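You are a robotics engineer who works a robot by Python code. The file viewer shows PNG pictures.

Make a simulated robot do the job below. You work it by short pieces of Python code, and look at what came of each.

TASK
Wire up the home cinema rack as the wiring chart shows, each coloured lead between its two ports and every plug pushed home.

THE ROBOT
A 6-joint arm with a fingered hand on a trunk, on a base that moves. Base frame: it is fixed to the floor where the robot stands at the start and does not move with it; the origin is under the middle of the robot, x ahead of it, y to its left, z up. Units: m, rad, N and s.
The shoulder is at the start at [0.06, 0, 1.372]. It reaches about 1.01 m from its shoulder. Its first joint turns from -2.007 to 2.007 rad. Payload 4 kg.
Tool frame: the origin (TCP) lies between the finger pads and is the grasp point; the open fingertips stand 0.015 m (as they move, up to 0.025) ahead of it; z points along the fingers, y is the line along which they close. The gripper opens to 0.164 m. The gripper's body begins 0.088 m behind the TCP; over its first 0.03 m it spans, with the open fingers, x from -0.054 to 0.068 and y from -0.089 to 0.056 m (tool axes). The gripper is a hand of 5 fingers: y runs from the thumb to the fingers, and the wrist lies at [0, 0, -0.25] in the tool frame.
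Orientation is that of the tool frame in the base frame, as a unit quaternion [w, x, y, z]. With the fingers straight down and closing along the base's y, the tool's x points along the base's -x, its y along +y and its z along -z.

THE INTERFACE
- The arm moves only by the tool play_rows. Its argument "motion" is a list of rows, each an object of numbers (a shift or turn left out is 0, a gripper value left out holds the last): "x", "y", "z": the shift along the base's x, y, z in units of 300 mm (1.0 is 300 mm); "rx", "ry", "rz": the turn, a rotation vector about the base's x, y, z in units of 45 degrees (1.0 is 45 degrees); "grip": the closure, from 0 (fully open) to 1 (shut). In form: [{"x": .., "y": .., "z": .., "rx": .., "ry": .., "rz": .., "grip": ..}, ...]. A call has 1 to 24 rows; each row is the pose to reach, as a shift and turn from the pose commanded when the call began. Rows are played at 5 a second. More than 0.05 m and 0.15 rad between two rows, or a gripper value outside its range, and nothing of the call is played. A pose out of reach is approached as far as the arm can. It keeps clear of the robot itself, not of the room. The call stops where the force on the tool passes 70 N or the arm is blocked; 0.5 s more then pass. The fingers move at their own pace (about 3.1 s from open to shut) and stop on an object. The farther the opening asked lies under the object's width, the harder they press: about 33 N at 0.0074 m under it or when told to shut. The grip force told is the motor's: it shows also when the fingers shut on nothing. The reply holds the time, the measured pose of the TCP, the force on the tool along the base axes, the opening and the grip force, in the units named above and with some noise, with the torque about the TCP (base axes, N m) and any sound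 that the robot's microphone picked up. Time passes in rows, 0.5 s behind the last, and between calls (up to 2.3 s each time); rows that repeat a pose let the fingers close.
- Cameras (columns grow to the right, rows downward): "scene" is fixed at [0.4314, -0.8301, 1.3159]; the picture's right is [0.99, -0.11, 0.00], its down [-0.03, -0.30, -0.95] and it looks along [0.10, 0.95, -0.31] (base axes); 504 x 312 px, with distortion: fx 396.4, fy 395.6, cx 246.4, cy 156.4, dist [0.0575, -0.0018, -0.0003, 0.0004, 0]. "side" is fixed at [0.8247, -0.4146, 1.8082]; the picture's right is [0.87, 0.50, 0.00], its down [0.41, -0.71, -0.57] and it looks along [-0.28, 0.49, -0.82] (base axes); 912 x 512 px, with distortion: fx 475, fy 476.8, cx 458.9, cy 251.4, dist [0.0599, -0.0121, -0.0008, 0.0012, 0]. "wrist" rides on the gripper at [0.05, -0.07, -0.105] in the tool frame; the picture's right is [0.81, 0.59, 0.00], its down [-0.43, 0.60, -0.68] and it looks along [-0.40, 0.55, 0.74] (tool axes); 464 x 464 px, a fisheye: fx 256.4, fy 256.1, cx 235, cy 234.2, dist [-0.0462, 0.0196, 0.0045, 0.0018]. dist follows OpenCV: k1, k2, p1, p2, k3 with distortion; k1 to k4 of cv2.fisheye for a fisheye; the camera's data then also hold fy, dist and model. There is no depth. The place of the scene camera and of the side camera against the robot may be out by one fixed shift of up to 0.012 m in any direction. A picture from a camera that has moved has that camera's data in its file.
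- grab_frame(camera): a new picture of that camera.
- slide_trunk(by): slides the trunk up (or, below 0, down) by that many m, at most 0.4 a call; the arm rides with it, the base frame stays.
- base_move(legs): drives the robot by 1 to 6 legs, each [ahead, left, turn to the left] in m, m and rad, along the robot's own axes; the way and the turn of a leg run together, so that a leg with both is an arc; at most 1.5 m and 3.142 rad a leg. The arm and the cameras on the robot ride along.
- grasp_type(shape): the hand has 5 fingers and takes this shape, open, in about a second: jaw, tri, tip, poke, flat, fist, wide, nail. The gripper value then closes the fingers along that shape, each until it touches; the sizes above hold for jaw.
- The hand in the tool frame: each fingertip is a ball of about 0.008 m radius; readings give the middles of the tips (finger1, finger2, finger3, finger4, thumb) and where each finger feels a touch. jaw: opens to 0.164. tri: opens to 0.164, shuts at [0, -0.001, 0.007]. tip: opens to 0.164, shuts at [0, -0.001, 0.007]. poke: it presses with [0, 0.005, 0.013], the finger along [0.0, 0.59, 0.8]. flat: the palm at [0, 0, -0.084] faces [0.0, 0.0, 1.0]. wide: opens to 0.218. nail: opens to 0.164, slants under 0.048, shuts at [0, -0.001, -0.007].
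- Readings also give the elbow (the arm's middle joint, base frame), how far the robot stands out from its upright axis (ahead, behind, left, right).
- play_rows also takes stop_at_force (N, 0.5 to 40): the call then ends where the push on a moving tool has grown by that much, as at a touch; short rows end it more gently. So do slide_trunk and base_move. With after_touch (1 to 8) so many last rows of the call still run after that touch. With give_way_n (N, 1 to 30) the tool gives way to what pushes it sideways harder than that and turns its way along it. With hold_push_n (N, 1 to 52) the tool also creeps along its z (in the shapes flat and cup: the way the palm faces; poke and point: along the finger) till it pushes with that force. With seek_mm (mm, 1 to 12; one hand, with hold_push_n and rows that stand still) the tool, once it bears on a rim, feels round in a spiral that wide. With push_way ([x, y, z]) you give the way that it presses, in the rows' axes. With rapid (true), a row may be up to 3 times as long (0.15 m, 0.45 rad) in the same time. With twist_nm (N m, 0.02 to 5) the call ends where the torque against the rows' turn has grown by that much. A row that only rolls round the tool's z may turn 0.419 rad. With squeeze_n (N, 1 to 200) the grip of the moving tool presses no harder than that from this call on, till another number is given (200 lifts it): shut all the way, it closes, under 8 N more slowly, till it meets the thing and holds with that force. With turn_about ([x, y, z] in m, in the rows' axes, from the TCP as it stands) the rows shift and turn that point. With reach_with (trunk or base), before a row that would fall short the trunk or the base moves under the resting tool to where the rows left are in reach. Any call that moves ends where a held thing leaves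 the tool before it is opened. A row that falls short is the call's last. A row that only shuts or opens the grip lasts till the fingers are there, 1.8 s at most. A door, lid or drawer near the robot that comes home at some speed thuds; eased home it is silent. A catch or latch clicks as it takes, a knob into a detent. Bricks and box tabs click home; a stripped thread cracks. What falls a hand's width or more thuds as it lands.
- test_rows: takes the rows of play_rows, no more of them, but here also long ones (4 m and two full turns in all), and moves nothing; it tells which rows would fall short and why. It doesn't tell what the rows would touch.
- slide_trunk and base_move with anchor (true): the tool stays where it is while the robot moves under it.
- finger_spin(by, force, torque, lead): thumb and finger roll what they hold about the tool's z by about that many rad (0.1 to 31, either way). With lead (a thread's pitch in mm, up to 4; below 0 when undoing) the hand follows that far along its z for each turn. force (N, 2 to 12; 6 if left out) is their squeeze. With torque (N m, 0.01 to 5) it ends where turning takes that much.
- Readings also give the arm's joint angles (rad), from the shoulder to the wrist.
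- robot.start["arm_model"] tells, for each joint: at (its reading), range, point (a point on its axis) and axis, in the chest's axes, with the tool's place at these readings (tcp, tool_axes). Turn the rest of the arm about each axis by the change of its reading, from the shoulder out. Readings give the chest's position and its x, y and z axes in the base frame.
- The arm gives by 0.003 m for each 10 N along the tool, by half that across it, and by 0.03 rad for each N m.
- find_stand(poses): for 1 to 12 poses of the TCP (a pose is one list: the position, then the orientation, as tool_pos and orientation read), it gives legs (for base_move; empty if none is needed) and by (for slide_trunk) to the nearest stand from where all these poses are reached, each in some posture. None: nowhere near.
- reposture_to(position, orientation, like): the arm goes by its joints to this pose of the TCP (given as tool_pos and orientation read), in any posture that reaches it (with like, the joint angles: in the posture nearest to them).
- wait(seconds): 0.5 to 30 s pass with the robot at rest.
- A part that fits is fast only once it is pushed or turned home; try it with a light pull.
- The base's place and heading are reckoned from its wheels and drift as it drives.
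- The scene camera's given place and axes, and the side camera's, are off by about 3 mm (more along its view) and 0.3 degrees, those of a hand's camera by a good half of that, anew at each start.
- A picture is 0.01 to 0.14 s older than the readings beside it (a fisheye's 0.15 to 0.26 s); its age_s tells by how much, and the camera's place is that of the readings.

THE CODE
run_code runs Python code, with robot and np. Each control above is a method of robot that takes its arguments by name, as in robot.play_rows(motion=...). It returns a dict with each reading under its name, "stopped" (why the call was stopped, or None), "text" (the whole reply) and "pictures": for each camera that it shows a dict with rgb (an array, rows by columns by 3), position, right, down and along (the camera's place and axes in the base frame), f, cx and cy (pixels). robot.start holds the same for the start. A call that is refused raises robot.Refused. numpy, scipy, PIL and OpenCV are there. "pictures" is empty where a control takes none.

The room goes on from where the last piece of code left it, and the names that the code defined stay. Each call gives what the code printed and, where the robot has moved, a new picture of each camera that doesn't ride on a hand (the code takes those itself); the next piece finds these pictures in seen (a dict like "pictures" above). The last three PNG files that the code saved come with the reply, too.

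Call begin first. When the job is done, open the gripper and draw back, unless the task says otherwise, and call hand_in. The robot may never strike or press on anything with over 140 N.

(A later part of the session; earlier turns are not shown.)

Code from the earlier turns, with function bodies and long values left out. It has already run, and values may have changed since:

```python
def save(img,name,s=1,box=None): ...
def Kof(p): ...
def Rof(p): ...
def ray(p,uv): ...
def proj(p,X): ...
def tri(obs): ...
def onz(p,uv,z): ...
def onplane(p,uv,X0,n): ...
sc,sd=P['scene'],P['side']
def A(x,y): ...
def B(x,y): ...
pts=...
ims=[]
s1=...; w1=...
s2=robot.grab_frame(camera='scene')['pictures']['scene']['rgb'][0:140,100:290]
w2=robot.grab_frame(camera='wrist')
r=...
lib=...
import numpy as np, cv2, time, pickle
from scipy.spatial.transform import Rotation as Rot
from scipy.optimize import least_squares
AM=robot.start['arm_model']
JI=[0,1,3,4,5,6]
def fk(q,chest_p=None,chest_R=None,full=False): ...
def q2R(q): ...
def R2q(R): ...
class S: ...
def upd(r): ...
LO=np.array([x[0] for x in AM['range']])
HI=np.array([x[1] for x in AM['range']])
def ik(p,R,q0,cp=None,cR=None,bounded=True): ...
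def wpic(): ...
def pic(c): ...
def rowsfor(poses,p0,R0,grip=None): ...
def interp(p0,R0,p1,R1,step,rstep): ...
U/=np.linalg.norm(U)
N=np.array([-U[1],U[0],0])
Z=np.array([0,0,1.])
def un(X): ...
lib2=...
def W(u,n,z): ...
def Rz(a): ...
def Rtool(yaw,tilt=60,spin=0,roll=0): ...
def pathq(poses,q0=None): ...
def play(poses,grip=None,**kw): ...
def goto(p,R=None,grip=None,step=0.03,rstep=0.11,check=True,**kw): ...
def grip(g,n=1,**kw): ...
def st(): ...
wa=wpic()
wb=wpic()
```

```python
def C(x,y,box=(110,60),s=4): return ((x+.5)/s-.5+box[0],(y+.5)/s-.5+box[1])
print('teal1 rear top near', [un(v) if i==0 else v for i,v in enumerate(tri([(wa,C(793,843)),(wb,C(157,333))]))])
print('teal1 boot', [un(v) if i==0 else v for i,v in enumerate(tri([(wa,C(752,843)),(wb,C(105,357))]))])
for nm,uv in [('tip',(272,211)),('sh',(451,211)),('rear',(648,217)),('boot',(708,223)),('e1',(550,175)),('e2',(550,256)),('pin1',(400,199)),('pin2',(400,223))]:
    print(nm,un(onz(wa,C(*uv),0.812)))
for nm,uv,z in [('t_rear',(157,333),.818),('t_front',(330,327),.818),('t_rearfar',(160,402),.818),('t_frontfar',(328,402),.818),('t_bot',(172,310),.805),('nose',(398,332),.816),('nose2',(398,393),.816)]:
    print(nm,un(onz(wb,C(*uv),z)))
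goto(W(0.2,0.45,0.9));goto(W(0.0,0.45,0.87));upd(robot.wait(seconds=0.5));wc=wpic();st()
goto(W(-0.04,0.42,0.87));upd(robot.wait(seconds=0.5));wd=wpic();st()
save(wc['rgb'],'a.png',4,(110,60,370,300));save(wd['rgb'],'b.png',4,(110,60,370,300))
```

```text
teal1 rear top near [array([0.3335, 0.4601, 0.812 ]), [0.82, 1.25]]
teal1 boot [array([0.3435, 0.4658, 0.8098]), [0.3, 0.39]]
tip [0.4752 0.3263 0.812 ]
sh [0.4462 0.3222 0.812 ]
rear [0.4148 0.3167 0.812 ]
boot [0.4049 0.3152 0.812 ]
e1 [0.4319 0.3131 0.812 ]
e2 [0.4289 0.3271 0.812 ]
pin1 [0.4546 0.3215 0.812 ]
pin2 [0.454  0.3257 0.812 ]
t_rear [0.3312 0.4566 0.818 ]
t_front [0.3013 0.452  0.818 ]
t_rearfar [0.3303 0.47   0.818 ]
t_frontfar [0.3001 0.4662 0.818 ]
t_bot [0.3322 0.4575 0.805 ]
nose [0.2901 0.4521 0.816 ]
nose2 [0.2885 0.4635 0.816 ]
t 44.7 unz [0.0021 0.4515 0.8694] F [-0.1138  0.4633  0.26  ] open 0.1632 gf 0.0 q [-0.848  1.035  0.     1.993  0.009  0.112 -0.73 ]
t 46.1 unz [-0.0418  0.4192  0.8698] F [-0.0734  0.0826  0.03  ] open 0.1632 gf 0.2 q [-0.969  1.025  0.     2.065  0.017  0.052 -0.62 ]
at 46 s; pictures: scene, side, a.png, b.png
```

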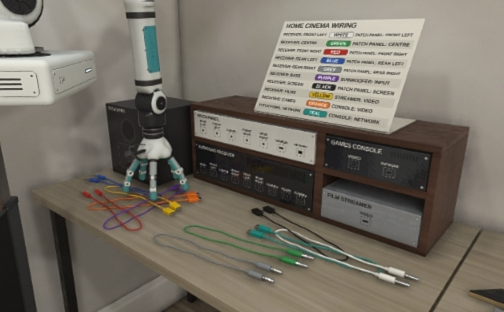

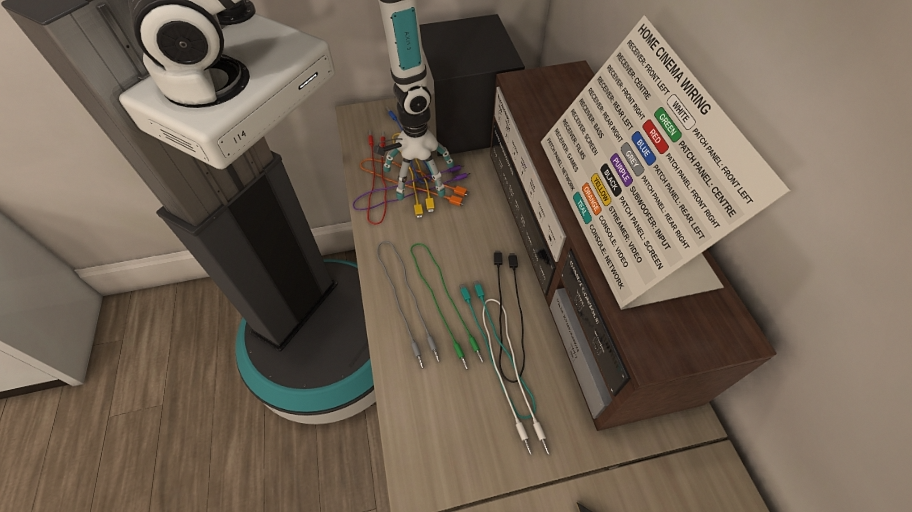

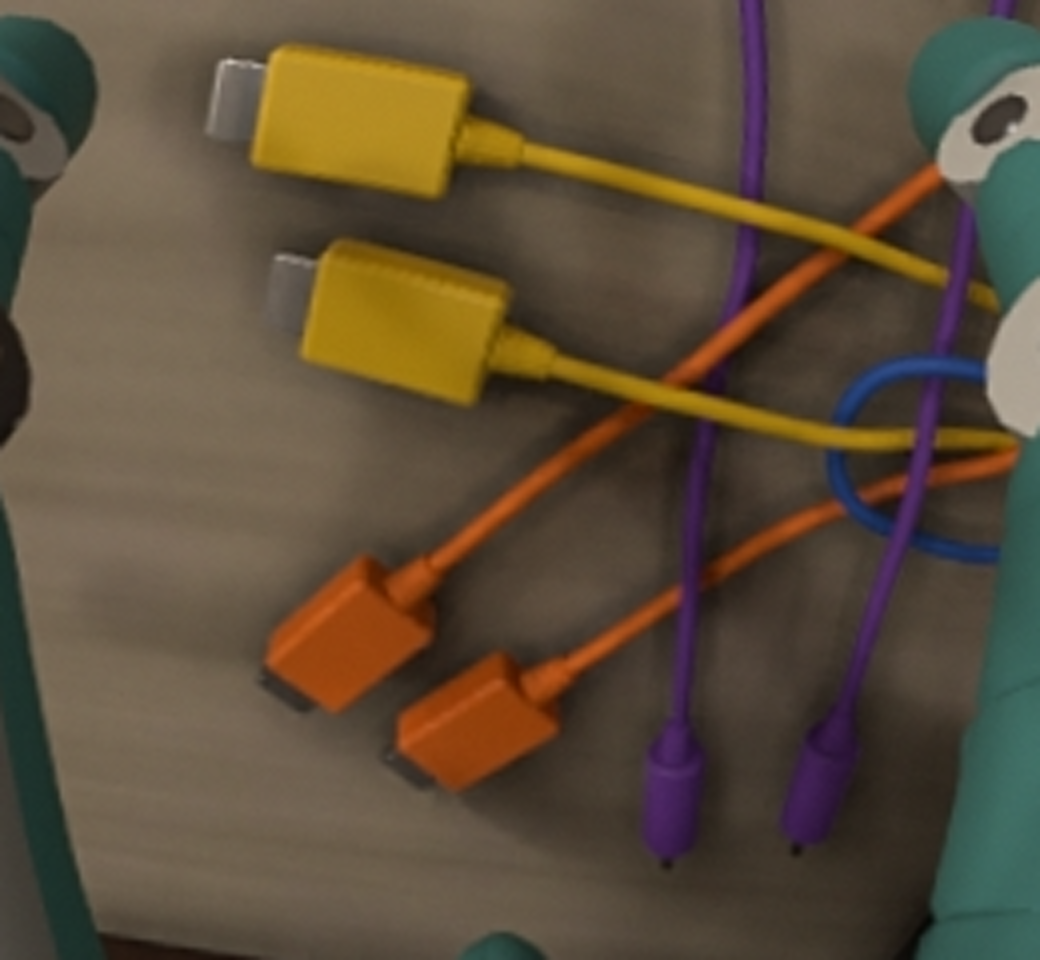

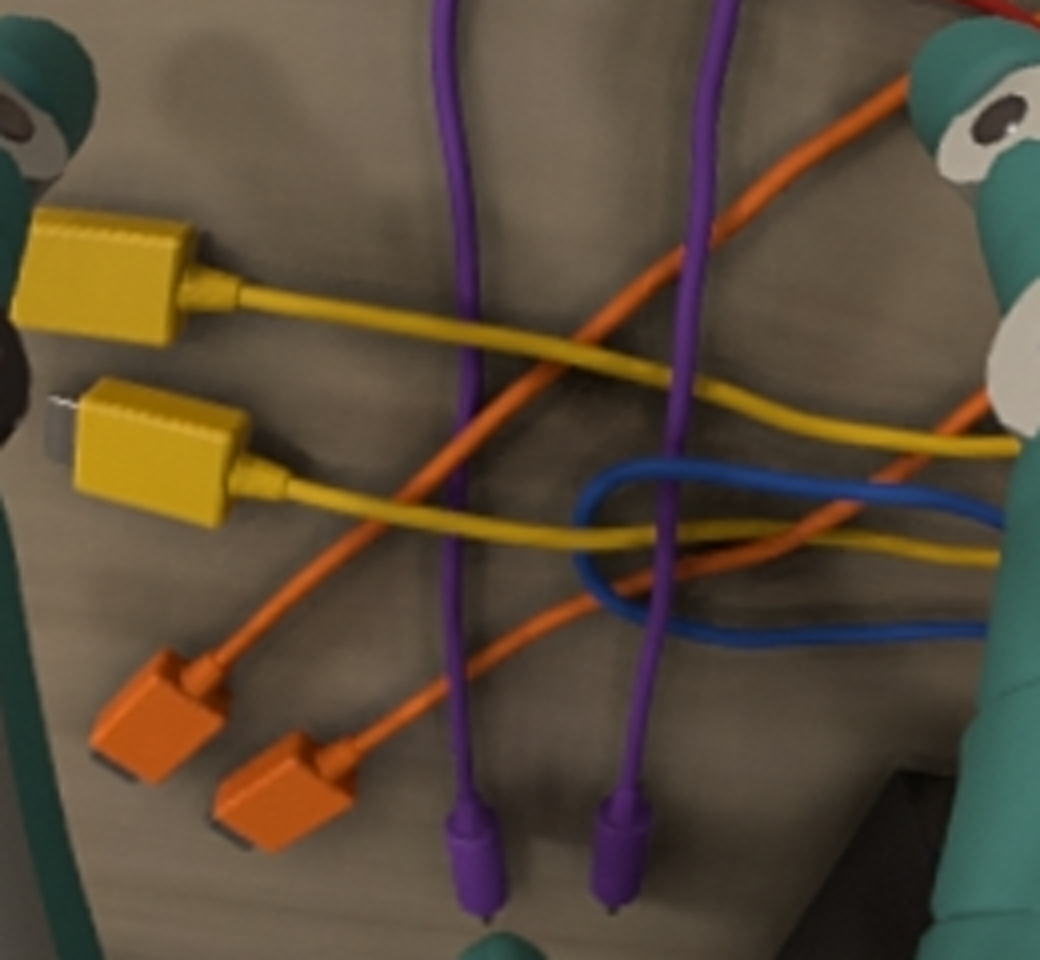

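```python
lib3=r'''
def iks(p,R,cp=None,cR=None):
    # all elbow-up solutions, closed form wrist + polish
    cp=S.cp if cp is None else cp;cR=S.cR if cR is None else cR
    w=cR.T@(p-0.2501*R[:,2]-cp)
    sh=np.array([0.059,-0.0003,0.0004]);d=w-sh
    q1=-np.arctan2(d[1],d[0]);rr=np.hypot(d[0],d[1]);D=np.linalg.norm(d)
    L1,L2=0.3548,0.4061
    if D>L1+L2-0.002 or D<0.1: return []
    e=np.arctan2(d[2],rr)+np.arccos(np.clip((L1*L1+D*D-L2*L2)/(2*L1*D),-1,1))
    q2=np.pi/2-e-0.1096
    q4=np.pi-np.arccos((L1*L1+L2*L2-D*D)/(2*L1*L2))+0.1096
    _,R0=fk([q1,q2,0,q4,0,0,0],cp,cR)
    M=R0.T@R
    a,b,c=Rot.from_matrix(M).as_euler('ZXZ')
    out=[]
    wrap=lambda x:(x+np.pi)%(2*np.pi)-np.pi
    for a_,b_,c_ in [(a,b,c),(a+np.pi,-b,c+np.pi)]:
        out.append(np.array([q1,q2,0,q4,wrap(a_),b_,wrap(c_)]))
    return out
def margin(q): return float(np.min(np.minimum(q-LO,HI-q)[JI]))
'''
open('lib3.py','w').write(lib3);exec(lib3)
qt=np.array([0.3,0.5,0,1.7,0.7,-0.9,1.2]);p,R=fk(qt,S.cp,S.cR);print(iks(p,R))
print(fk([0,0,0,0,0,0,0],full=True))
```

```text
[array([ 0.2999,  0.4996,  0.    ,  1.6038, -2.3865,  0.8279, -2.0262]), array([ 0.2999,  0.4996,  0.    ,  1.6038,  0.7551, -0.8279,  1.1153])]
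(array([ 0.0583, -0.0004,  1.0073]), array([[-0.0002, -1.    , -0.0008],
       [ 1.    , -0.0002, -0.0001],
       [ 0.0001, -0.0008,  1.    ]]), array([[ 0.0591, -0.0003, -0.0996],
       [ 0.059 , -0.0003,  0.0004],
       [ 0.0589, -0.0003,  0.1062],
       [ 0.0977, -0.0003,  0.3531],
       [ 0.0586, -0.0004,  0.4824],
       [ 0.0585, -0.0004,  0.7573],
       [ 0.0584, -0.0004,  0.8273]]))
at 46 s; pictures: none, as the robot has not moved
```

```python
lib3=lib3.replace("(2*L1*L2))+0.1096","(2*L1*L2))+0.206");open('lib3.py','w').write(lib3);exec(lib3)
print(iks(p,R))
def best(p,R,cp,cR):
    s=iks(p,R,cp,cR)
    if not s: return -9,None
    m=[margin(q) for q in s];return max(m),s[int(np.argmax(m))]
ins=[(-0.07,.62,.85,0),(0.1,.62,.85,0),(0.29,.62,.85,0),(-0.07,.62,.98,0),(0.1,.62,.98,0),(0.29,.62,.98,0),(0.5,.62,.86,0),(0.56,.62,.98,0),(-0.27,.46,.87,0)]
pk=[(0.43,.32,.81,-90),(.65,.5,.81,-90),(.3,.47,.81,90),(.22,.56,.81,80),(-.25,.3,.81,90),(-.35,.4,.81,90),(.03,.42,.81,-100),(0,.52,.81,-40),(-.08,.53,.81,0),(0.1,.32,.81,0),(0.3,.35,.81,180)]
for spin in [0,72,-72]:
  for bu,bn,h,hd in [(0,0,1.372,0),(0.15,-0.1,1.3,43),(0.15,-0.15,1.2,43),(0.15,0.0,1.372,43)]:
    cp=W(bu,bn,h);cR=Rz(np.radians(hd))
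    print(spin,bu,bn,h,np.round([best(W(*a[:3]),Rtool(a[3],60,spin),cp,cR)[0] for a in ins],2),np.round([best(W(*a[:3]),Rtool(a[3],60,spin),cp,cR)[0] for a in pk],2))
for a in ins+pk: print(a,*iks(W(*a[:3]),Rtool(a[3],60,0),W(0.15,-0.05,1.35),Rz(np.radians(43))))
```

```text
[array([ 0.2999,  0.4996,  0.    ,  1.7002, -2.4414,  0.8999, -1.9419]), array([ 0.2999,  0.4996,  0.    ,  1.7002,  0.7002, -0.8999,  1.1997])]
0 0 0 1.372 [ 0.01 -0.12  0.37  0.02 -0.12  0.39  0.62  0.62  0.2 ] [ 0.28  0.59 -9.   -0.1   0.26  0.37  0.23  0.34  0.1  -0.22 -0.15]
0 0.15 -0.1 1.3 [ 0.28 -0.12  0.07  0.34 -0.1   0.11  0.66  0.73  0.52] [ 0.35  0.54 -0.08  0.08  0.36  0.52 -0.05  0.41  0.32 -0.22 -0.28]
0 0.15 -0.15 1.2 [ 0.34 -0.09  0.1   0.48 -0.04  0.2   0.76  0.82  0.6 ] [ 0.38  0.51 -0.14  0.03  0.43  0.54 -0.14  0.44  0.33 -0.05 -0.43]
0 0.15 0.0 1.372 [ 0.3  -0.12  0.09  0.33 -0.13  0.11  0.53  0.59  0.43] [ 0.27  0.53  0.05  0.18  0.23  0.45  0.09  0.37  0.28 -0.22  0.01]
72 0 0 1.372 [0.33 0.3  0.46 0.39 0.36 0.5  0.62 0.62 0.2 ] [ 0.28  0.59 -9.   -0.1   0.26  0.37  0.23  0.34  0.15 -0.22 -0.15]
72 0.15 -0.1 1.3 [0.6  0.52 0.55 0.69 0.61 0.66 0.69 0.73 0.52] [ 0.35  0.54 -0.08  0.08  0.36  0.52 -0.05  0.41  0.43 -0.22 -0.28]
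72 0.15 -0.15 1.2 [0.76 0.71 0.73 0.65 0.67 0.73 0.8  0.82 0.6 ] [ 0.38  0.51 -0.14  0.03  0.43  0.54 -0.14  0.44  0.56 -0.05 -0.43]
72 0.15 0.0 1.372 [0.4  0.26 0.32 0.45 0.32 0.38 0.53 0.59 0.43] [ 0.27  0.53  0.05  0.18  0.23  0.45  0.09  0.37  0.28 -0.22  0.01]
-72 0 0 1.372 [0.33 0.3  0.46 0.39 0.36 0.5  0.62 0.62 0.2 ] [ 0.28  0.59 -9.   -0.1   0.26  0.37  0.23  0.34  0.15 -0.22 -0.15]
-72 0.15 -0.1 1.3 [0.6  0.52 0.55 0.69 0.61 0.66 0.69 0.73 0.52] [ 0.35  0.54 -0.08  0.08  0.36  0.52 -0.05  0.41  0.43 -0.22 -0.28]
-72 0.15 -0.15 1.2 [0.76 0.71 0.73 0.83 0.67 0.73 0.76 0.82 0.6 ] [ 0.38  0.51 -0.14  0.03  0.43  0.54 -0.14  0.44  0.56 -0.05 -0.43]
-72 0.15 0.0 1.372 [0.4  0.26 0.32 0.45 0.32 0.38 0.53 0.59 0.43] [ 0.27  0.53  0.05  0.18  0.23  0.45  0.09  0.37  0.28 -0.22  0.01]
(-0.07, 0.62, 0.85, 0) [-0.5128  1.408   0.      1.5874 -2.5821  0.9206 -0.0898] [-0.5128  1.408   0.      1.5874  0.5595 -0.9206  3.0518]
(0.1, 0.62, 0.85, 0) [-0.1304  1.3812  0.      1.7484 -3.0133  1.0345 -0.0021] [-0.1304  1.3812  0.      1.7484  0.1283 -1.0345  3.1395]
(0.29, 0.62, 0.85, 0) [0.3369 1.389  0.     1.6895 2.7884 0.9871 0.0249] [ 0.3369  1.389   0.      1.6895 -0.3532 -0.9871 -3.1167]
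(-0.07, 0.62, 0.98, 0) [-0.5128  1.0535  0.      1.8687 -2.5498  0.8592 -0.1411] [-0.5128  1.0535  0.      1.8687  0.5918 -0.8592  3.0005]
(0.1, 0.62, 0.98, 0) [-0.1304  1.0145  0.      2.0311 -3.0061  0.9513 -0.0153] [-0.1304  1.0145  0.      2.0311  0.1355 -0.9513  3.1263]
(0.29, 0.62, 0.98, 0) [0.3369 1.0274 0.     1.9709 2.768  0.9121 0.06  ] [ 0.3369  1.0274  0.      1.9709 -0.3736 -0.9121 -3.0816]
(0.5, 0.62, 0.86, 0) [0.7221 1.4543 0.     1.3458 2.2278 0.811  0.3111] [ 0.7221  1.4543  0.      1.3458 -0.9138 -0.811  -2.8305]
(0.56, 0.62, 0.98, 0) [0.8011 1.1986 0.     1.4494 2.0083 0.7591 0.5185] [ 0.8011  1.1986  0.      1.4494 -1.1332 -0.7591 -2.6231]
(-0.27, 0.46, 0.87, 0) [-1.0653  1.3763  0.      1.5413 -1.9482  0.95   -0.2412] [-1.0653  1.3763  0.      1.5413  1.1934 -0.95    2.9004]
(0.43, 0.32, 0.81, -90) [ 0.1966  1.4921  0.      1.8379 -1.8702  1.0941  0.2073] [ 0.1966  1.4921  0.      1.8379  1.2714 -1.0941 -2.9343]
(0.65, 0.5, 0.81, -90) [ 0.5197  1.6706  0.      0.9959 -1.7753  0.8736 -0.5443] [ 0.5197  1.6706  0.      0.9959  1.3663 -0.8736  2.5973]
(0.3, 0.47, 0.81, 90) [0.6681 1.7244 0.     0.8625 0.7542 1.4289 0.4305] [ 0.6681  1.7244  0.      0.8625 -2.3874 -1.4289 -2.7111]
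(0.22, 0.56, 0.81, 80) [0.5005 1.7174 0.     0.8793 1.0238 1.2842 0.5375] [ 0.5005  1.7174  0.      0.8793 -2.1178 -1.2842 -2.6041]
(-0.25, 0.3, 0.81, 90) [-0.5666  1.4876  0.      1.7761  2.188   1.115  -0.1141] [-0.5666  1.4876  0.      1.7761 -0.9536 -1.115   3.0275]
(-0.35, 0.4, 0.81, 90) [-0.6311  1.5473  0.      1.3656  2.0695  0.9242  0.2328] [-0.6311  1.5473  0.      1.3656 -1.0721 -0.9242 -2.9088]
(0.03, 0.42, 0.81, -100) [-0.6427  1.6551  0.      1.0365 -0.6483  1.3941 -0.3088] [-0.6427  1.6551  0.      1.0365  2.4933 -1.3941  2.8328]
(0, 0.52, 0.81, -40) [-0.7015  1.52    0.      1.4784 -1.6608  1.028  -0.1657] [-0.7015  1.52    0.      1.4784  1.4808 -1.028   2.9759]
(-0.08, 0.53, 0.81, 0) [-0.6511  1.4898  0.      1.6812 -2.5034  1.07    0.02  ] [-0.6511  1.4898  0.      1.6812  0.6382 -1.07   -3.1216]
(0.1, 0.32, 0.81, 0) [-0.4941  1.7053  0.      2.1566 -2.7175  1.6983  0.3187] [-0.4941  1.7053  0.      2.1566  0.4241 -1.6983 -2.8229]
(0.3, 0.35, 0.81, 180) [ 0.2589  1.6948  0.      0.9347 -0.2266  1.5455 -0.1271] [ 0.2589  1.6948  0.      0.9347  2.915  -1.5455  3.0145]
at 46 s; pictures: none, as the robot has not moved
```

```python
goto(W(0.1,0.42,1.0));
print(S.q)
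for u in [-0.03,0.1,0.25,0.5]:
    print(u,*iks(W(u,0.58,0.96),Rtool(0,70,-36)))
print(*iks(W(0.15,0.45,1.0),Rtool(0,0,-36)))
```

```text
[-0.588  0.641  0.     2.248  0.009  0.253 -0.991]
-0.03 [-0.9842  1.2402  0.      2.093  -2.9224  1.4098 -0.5835] [-0.9842  1.2402  0.      2.093   0.2192 -1.4098  2.5581]
0.1 [-0.5567  1.2411  0.      2.098   2.9542  1.4167 -0.6664] [-0.5567  1.2411  0.      2.098  -0.1874 -1.4167  2.4752]
0.25 [-0.1425  1.2366  0.      1.953   2.5396  1.2624 -0.6565] [-0.1425  1.2366  0.      1.953  -0.602  -1.2624  2.4851]
0.5 [ 0.24    1.378   0.      1.3592  1.9752  1.0295 -0.2325] [ 0.24    1.378   0.      1.3592 -1.1663 -1.0295  2.9091]
[-0.4882  0.6837  0.      2.1337  0.003   0.3233  2.2451] [-0.4882  0.6837  0.      2.1337 -3.1386 -0.3233 -0.8965]
at 48 s; pictures: scene, side
```

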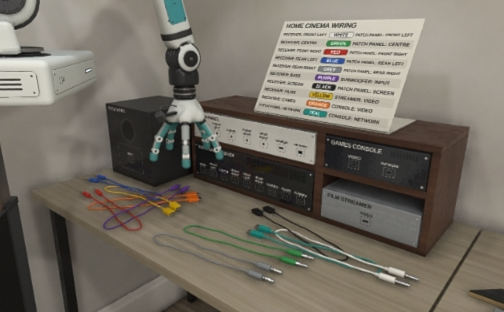

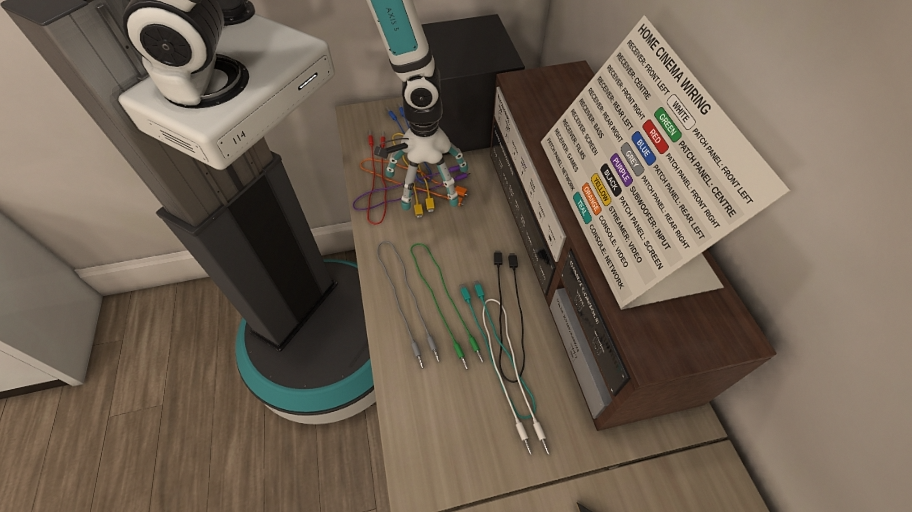

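```python
def jgo(q1,step=0.04,rstep=0.13,grip=None,dry=False):
    # joint-space straight move, played as Cartesian rows
    q0=S.q.copy();pa,Ra=fk(q0,S.cp,S.cR);n=2
    while True:
        ps=[fk(q0+(q1-q0)*k/n,S.cp,S.cR) for k in range(n+1)]
        ok=all(np.linalg.norm(ps[k+1][0]-ps[k][0])<=step and Rot.from_matrix(ps[k+1][1]@ps[k][1].T).magnitude()<=rstep for k in range(n))
        if ok: break
        n+=max(1,n//8)
    if dry: return ps
    for i in range(1,n+1,20):
        r=play(ps[i:min(i+20,n+1)],grip)
        if r['stopped']: break
    return r
q1,e=ik(W(0.15,0.45,1.0),Rtool(0,0,-36),[-0.49,.68,0,2.13,0,.32,2.24]);print(q1,e)
jgo(q1);st()
goto(W(0.2,0.55,0.96),Rtool(0,55,-36));st()
SV=[]
def look():
    upd(robot.wait(seconds=0.5));w=wpic();return w
for u in [0.2,0.1,0.0,-0.05]:
    goto(W(u,0.56,0.92),Rtool(0,58,-36));SV.append(look())
st()
save(np.vstack([np.hstack([s['rgb'][20:320,80:390] for s in SV[:2]]),np.hstack([s['rgb'][20:320,80:390] for s in SV[2:]])]),'a.png',2.2)
```

```text
[-0.4882  0.6842  0.      2.1339  0.0031  0.3226  2.245 ] 4.1441132469504607e-13
t 54.5 unz [0.1495 0.4481 0.9996] F [-0.5654 -0.018   0.    ] open 0.1632 gf 0.0 q [-0.492  0.681  0.     2.138 -0.012  0.325  2.271]
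t 55.5 unz [0.1594 0.4685 0.9916] F [ 0.5789 -0.406   0.6   ] open 0.1632 gf 0.1 q [-0.45   0.686  0.     2.197  0.618  0.091  1.6  ]
Traceback (most recent call last):
  File "code11", line 22, in <module>
    goto(W(u,0.56,0.92),Rtool(0,58,-36));SV.append(look())
    ~~~~^^^^^^^^^^^^^^^^^^^^^^^^^^^^^^^^
RuntimeError: path not reachable 0.015 [-0.5016  1.2203  0.      2.1014  2.8623  1.189  -0.6577]
at 57 s; pictures: scene, side
```

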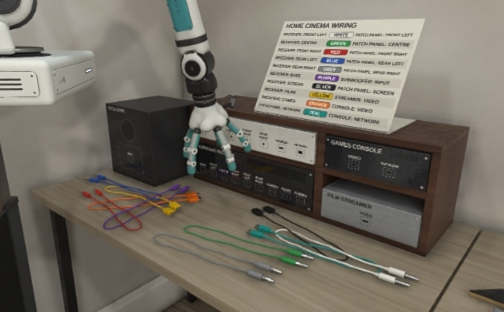

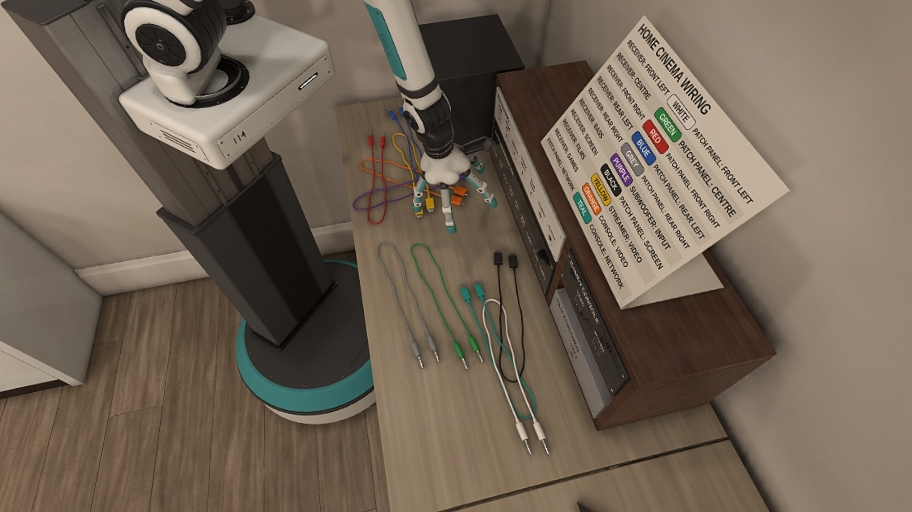

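```python
st();print(S.r['text'][:200])
def play(poses,grip=None,**kw):
    for i in range(0,len(poses),24):
        ch=poses[i:i+24]
        r=upd(robot.play_rows(motion=rowsfor(ch,S.p,S.R,grip),**kw))
        if r['stopped']:
            print('STOPPED:',r['stopped']);return r
        if not kw and (np.linalg.norm(S.p-ch[-1][0])>0.012 or Rot.from_matrix(S.R@ch[-1][1].T).magnitude()>0.06):
            print(r['text']);raise RuntimeError('fell short')
    return r
s=iks(W(0.2,0.55,0.96),Rtool(0,55,-36));print(s)
r=upd(robot.reposture_to(position=list(W(0.2,0.53,0.98)),orientation=R2q(Rtool(0,55,-36)),like=list(s[1])));print(r['text'])
```

```text
t 56.8 unz [0.1594 0.4717 0.9917] F [0.0576 0.4122 0.08  ] open 0.1632 gf 0.0 q [-0.449  0.691  0.     2.201  0.826  0.075  1.389]
time: 56.8
tool_pos: [0.4531, 0.2065, 0.9917]
orientation: [-0.075, 0.99, -0.093, 0.071]
force: [0.1, 0.2, -0.1]
mean force: [0.34, 0.24, 0.08]
moment: [0.04, 0.02, 0.04]
opening: 0.1632
grip_force: 0
[array([-0.2633,  1.0641,  0.    ,  2.1447,  2.6711,  1.0208, -0.6646]), array([-0.2633,  1.0641,  0.    ,  2.1447, -0.4705, -1.0208,  2.477 ])]
time: 59.6
tool_pos: [0.5229, 0.2184, 0.9798]
orientation: [-0.346, 0.883, -0.084, 0.305]
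force: [-1.0, -0.1, -0.1]
moment: [0.0, 0.0, 0.02]
opening: 0.1632
grip_force: 0.0
shape: jaw
fingertips: [[0.0851, -0.0271, 0.0067], [0.0519, 0.0723, 0.0063], [-0.0518, 0.0719, 0.0074], [-0.0857, -0.0282, 0.0077], [-0.0004, -0.09, 0.0072]]
joint angles: [-0.237, 0.997, 0.0, 2.231, -0.489, -1.037, 2.466]
elbow: [0.3687, 0.0751, 1.5302]
trunk travel left (down, up): [-0.9, 0.09]
robot x, y, heading: [-0.0012, -0.0021, -0.003]
stands out: [0.607, 0.308, 0.308, 0.308]
chest position: [0.002, 0.0025, 1.3712]
chest axes: [[1.0, 0.0, -0.0015], [0.0, 1.0, -0.0013], [0.0015, 0.0013, 1.0]]
at 60 s; pictures: scene, side
```

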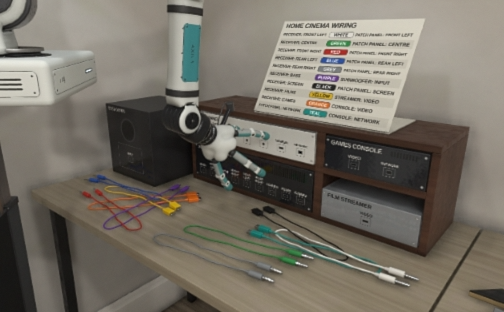

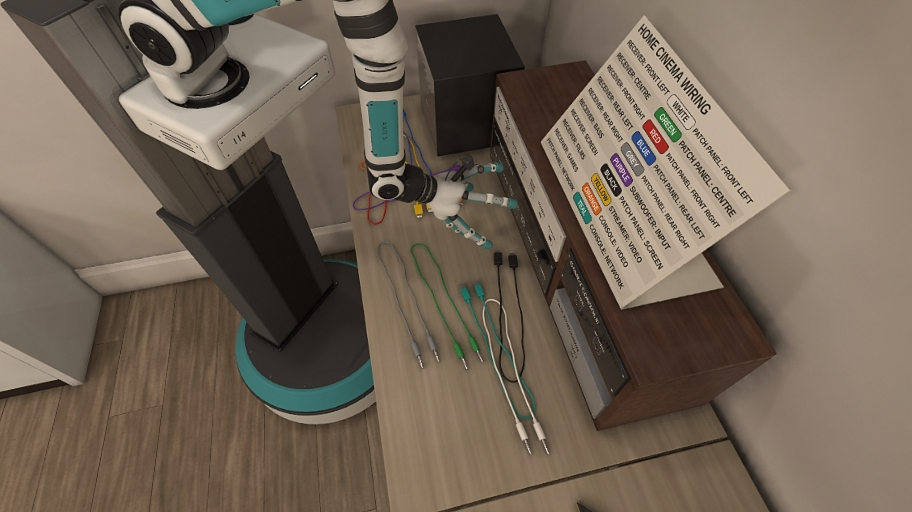

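```python
SV=[]
Rs=Rtool(0,60,-36)
for u,z in [(0.2,1.0),(0.1,1.0),(0.0,1.0),(-0.03,0.905),(0.05,0.905),(0.13,0.905),(0.21,0.905),(0.29,0.905),(0.4,0.905),(0.48,0.905),(0.5,1.0),(0.42,1.0),(0.29,1.0)]:
    goto(W(u,0.565,z),Rs);SV.append(look())
st()
def ortho(w,n0,u0,u1,z0,z1,res=0.0005):
    us=np.arange(u0,u1,res);zs=np.arange(z1,z0,-res)
    uu,zz=np.meshgrid(us,zs);X=uu[...,None]*U+n0*N+zz[...,None]*Z
    uv=proj(w,X.reshape(-1,3)).reshape(uu.shape+(2,)).astype(np.float32)
    return cv2.remap(w['rgb'],uv[...,0],uv[...,1],cv2.INTER_CUBIC)
def gam(im,g=0.6): return (255*(im/255.)**g).astype(np.uint8)
save(np.vstack([np.hstack([gam(SV[i]['rgb'][0:260,90:380]) for i in ii]) for ii in [(2,1,0,10),(3,5,7,9)]]),'a.png',1.4)
```

```text
t 81.5 unz [0.288  0.5609 0.9941] F [0.2759 0.0017 0.07  ] open 0.1632 gf 0.0 q [-0.065  1.025  0.     2.051 -0.714 -0.998  2.559]
at 82 s; pictures: scene, side, a.png
```

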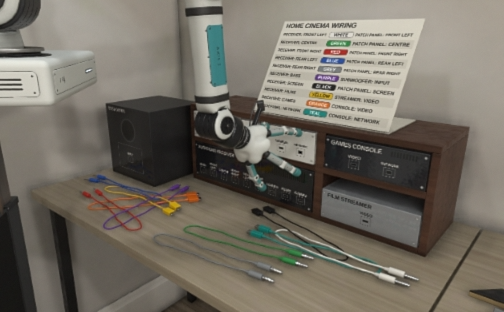

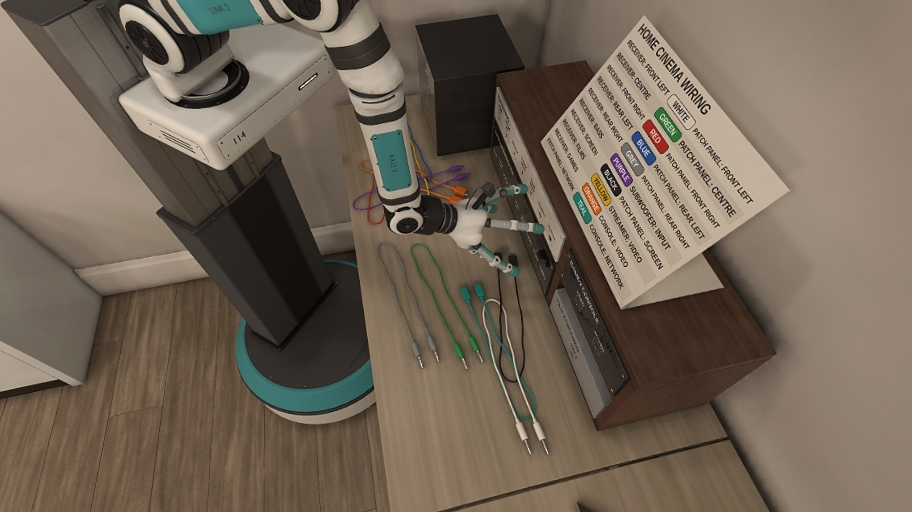

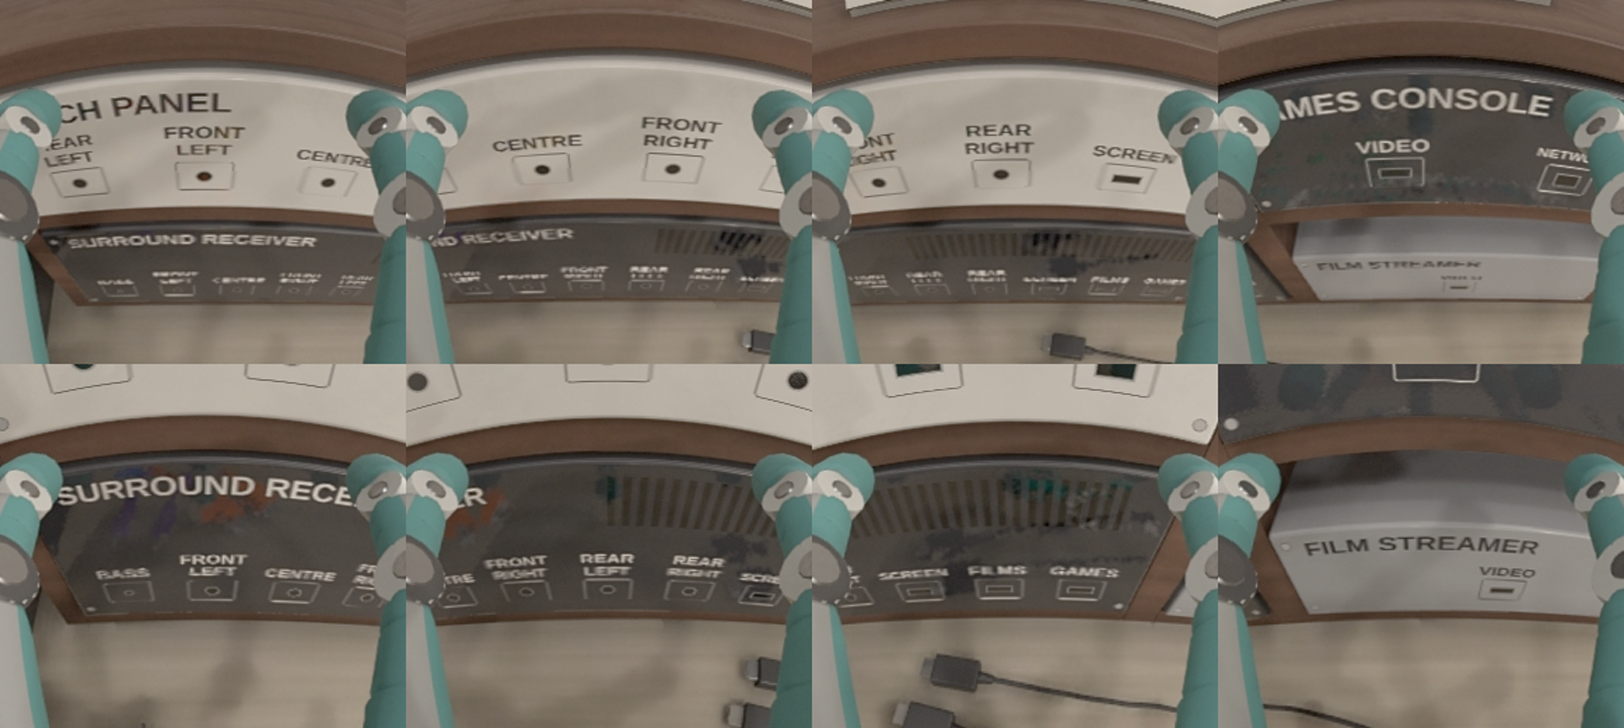

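```python
for s in SV: print(un(s['tp']),np.degrees(un(Rot.from_matrix(s['tR']@Rs.T).as_rotvec())))
for i in range(3):
    upd(robot.wait(seconds=1));print(un(S.p),S.cp)
for i in range(3):
    grip(0);print(un(S.p),S.cp)
for d in [(0,0,.005),(0,0,.002),(0,0,-.002),(0.001,0,0),(0.001,0,0),(-0.001,0,0),(-.001,0,0),(0,-0.02,0),(0,0.02,0)]:
    p0=S.p.copy();R_=S.R.copy();goto(S.p+W(*d));a=un(S.p-p0)*1000;upd(robot.wait(seconds=1));print(d,a,un(S.p-p0)*1000,np.degrees(Rot.from_matrix(S.R@R_.T).as_rotvec()))
save(np.vstack([np.hstack([gam(ortho(SV[i],0.648,u0,u0+0.16,z0,z0+0.08)) for i,u0,z0 in ii]) for ii in [[(2,-0.1,0.95),(1,0.02,.95),(0,0.13,.95),(12,0.21,.95),(10,0.42,.95)],[(3,-0.1,.82),(5,0.02,.82),(6,0.13,.82),(7,0.21,.82),(9,0.42,.82)]]]),'a.png',1)
```

```text
[0.2012 0.5653 1.0019] [ 0.0315 -0.0568  0.0549]
[0.0984 0.5626 0.9974] [ 0.0173 -0.1398 -0.1248]
[-0.002   0.5638  1.0027] [-0.0429 -0.1225  0.017 ]
[-0.0285  0.5673  0.9008] [-0.0395  0.0747 -0.0009]
[0.0531 0.5641 0.9072] [-0.0415  0.3289 -0.1177]
[0.1302 0.5642 0.9044] [ 0.0972 -0.1312  0.0119]
[0.2083 0.5687 0.9045] [ 0.083  -0.2142 -0.1677]
[0.2908 0.5632 0.9073] [-0.3396  0.173   0.3442]
[0.402  0.5658 0.9051] [ 0.0228 -0.1969 -0.026 ]
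[0.4797 0.5658 0.9037] [ 0.4238  0.1906 -0.0907]
[0.4979 0.5661 1.0016] [-0.2279  0.2181  0.0944]
[0.4215 0.5645 1.0036] [ 0.0938 -0.3283  0.0299]
[0.288  0.5609 0.9941] [ 0.0228 -0.1969 -0.026 ]
[0.2879 0.5609 0.994 ] [0.0026 0.0021 1.3718]
[0.2879 0.5609 0.994 ] [0.0026 0.0021 1.3718]
[0.2879 0.5609 0.994 ] [0.0026 0.0021 1.3718]
[0.2879 0.5609 0.994 ] [0.0026 0.0021 1.3718]
[0.2879 0.5609 0.994 ] [0.0026 0.0021 1.3718]
[0.2879 0.5609 0.994 ] [0.0026 0.0021 1.3718]
(0, 0, 0.005) [1.5503 0.1909 5.5   ] [1.409  0.1864 5.5   ] [0. 0. 0.]
(0, 0, 0.002) [-1.3406 -0.1134  3.2   ] [-1.3406 -0.1134  3.1   ] [0. 0. 0.]
(0, 0, -0.002) [ 1.6323 -0.1603 -1.4   ] [ 1.6368 -0.3016 -1.2   ] [0. 0. 0.]
(0.001, 0, 0) [ 1.5098  1.463  -0.7   ] [ 1.3001  1.3856 -0.7   ] [0. 0. 0.]
(0.001, 0, 0) [ 0.8121  1.1578 -0.4   ] [ 0.6023  1.0804 -0.5   ] [ 0.0607 -0.0521  0.1368]
(-0.001, 0, 0) [-1.6872 -0.3367  1.9   ] [-1.409  -0.1864  2.    ] [0. 0. 0.]
(-0.001, 0, 0) [-1.7601 -0.2683 -0.2   ] [-1.6872 -0.3367 -0.2   ] [0. 0. 0.]
(0, -0.02, 0) [  0.3655 -20.3634  -1.7   ] [  0.1377 -19.8754  -1.8   ] [-0.0227  0.0951 -0.2356]
(0, 0.02, 0) [-0.7896 20.3499 -0.1   ] [-0.4385 20.4318 -0.3   ] [0.0935 0.4239 0.2189]
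at 100 s; pictures: scene, side, a.png
```

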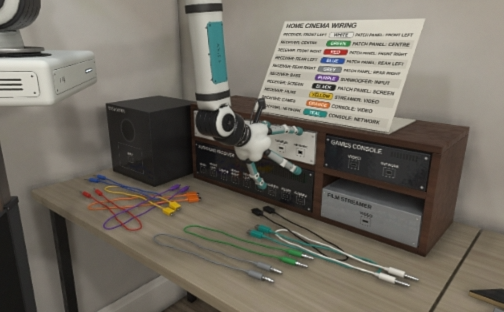

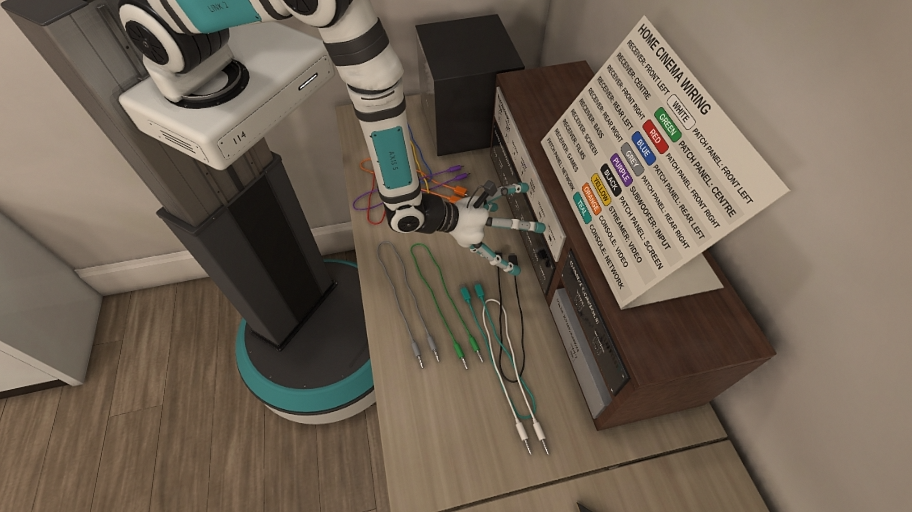

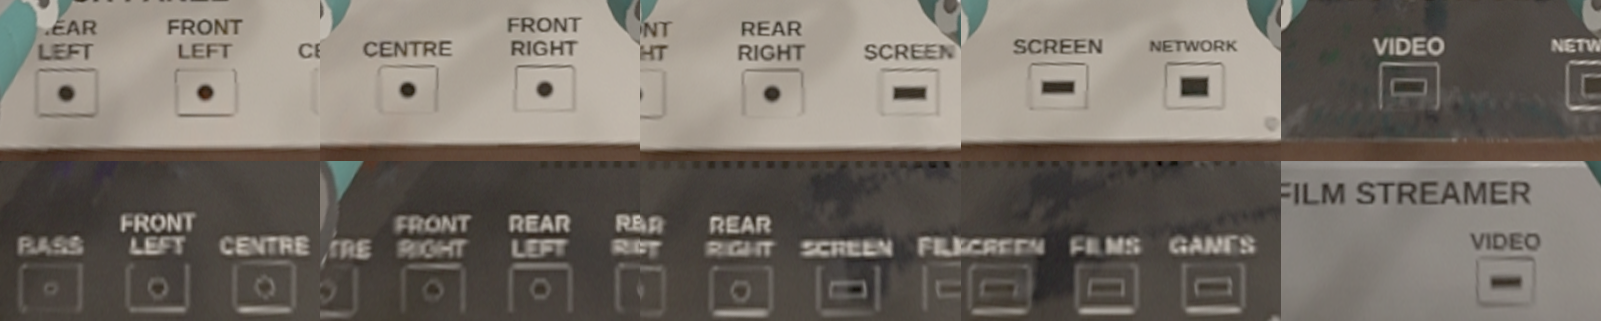

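```python
goto(W(0.4,0.565,1.0),Rs);goto(W(0.56,0.565,1.0),Rs);SV.append(look())
goto(W(0.56,0.565,0.905),Rs);SV.append(look())
goto(W(0.5,0.5,0.97),Rs)
ports0={'P_RL':(-0.067,.984),'P_FL':(0.003,.984),'P_C':(0.064+.005,.985),'P_FR':(0.133,.985),'P_RR':(0.196,.984),'P_SCR':(0.262,.985),'P_NET':(0.327,.986),'C_VID':(0.484,.986),'C_NET':(0.58,.986),
'R_BASS':(-0.075,.836),'R_FL':(-0.021,.836),'R_C':(0.032,.836),'R_FR':(0.076,.836),'R_RL':(0.13,.836),'R_RR':(0.18,.836),'R_SCR':(0.23,.836),'R_FILM':(0.283,.836),'R_GAME':(0.336,.836),'S_VID':(0.532,.839)}
for i,s in enumerate(SV): print(i,un(s['position']))
ims=[]
for i in [2,1,0,12,11,10,13]:
    ims.append(gam(ortho(SV[i],0.648,-0.11,0.63,0.965,1.005)))
for i in [3,4,5,6,7,8,9,14]:
    ims.append(gam(ortho(SV[i],0.648,-0.11,0.63,0.815,0.855)))
save(np.vstack([im[:80] for im in ims]),'a.png',1)
```

```text
Traceback (most recent call last):
  File "code15", line 2, in <module>
    goto(W(0.4,0.565,1.0),Rs);goto(W(0.56,0.565,1.0),Rs);SV.append(look())
                              ~~~~^^^^^^^^^^^^^^^^^^^^^^
RuntimeError: path not reachable 0.025 [ 0.2796  1.2355  0.      1.3999 -1.2937 -0.8551  3.002 ]
at 102 s; pictures: scene, side
```

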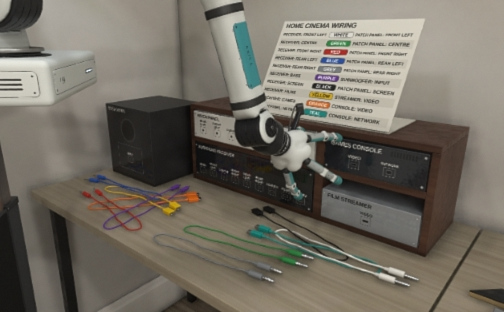

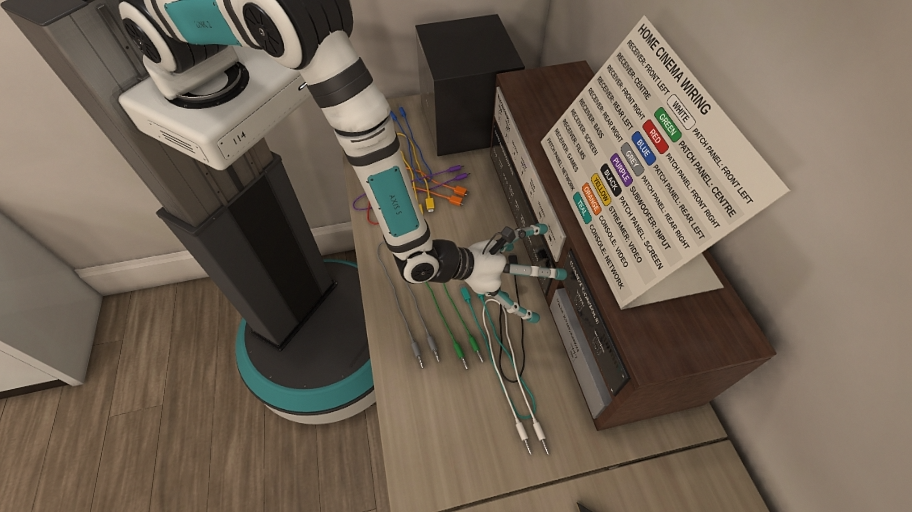

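```python
R72=Rtool(0,60,-72)
goto(W(0.4,0.55,1.0),R72);goto(W(0.53,0.565,1.0),R72);SV.append(look())
goto(W(0.5,0.565,0.905),R72);SV.append(look())
goto(W(0.5,0.53,0.96),Rtool(0,60,-140));Rb=Rtool(0,55,144)
for u,z in [(0.52,1.04),(0.52,0.94),(0.3,0.94),(0.15,0.94),(0.0,0.94),(0.0,1.05),(0.15,1.05),(0.3,1.05)]:
    goto(W(u,0.55,z),Rb);SV.append(look())
st()
ims=[]
for i in [2,1,0,12,11,10,13,15,20,21,22]:
    ims.append(gam(ortho(SV[i],0.648,-0.11,0.63,0.97,1.0))[:60])
for i in [3,4,5,6,7,8,9,14,16,17,18,19]:
    ims.append(gam(ortho(SV[i],0.648,-0.11,0.63,0.822,0.852))[:60])
save(np.vstack(ims),'a.png',1)
```

```text
t 127.8 unz [0.3004 0.5506 1.0511] F [-0.01    0.0917  0.01  ] open 0.1632 gf 0.0 q [-0.042  0.813  0.     2.142 -0.813 -0.826 -0.464]
at 128 s; pictures: scene, side, a.png
```

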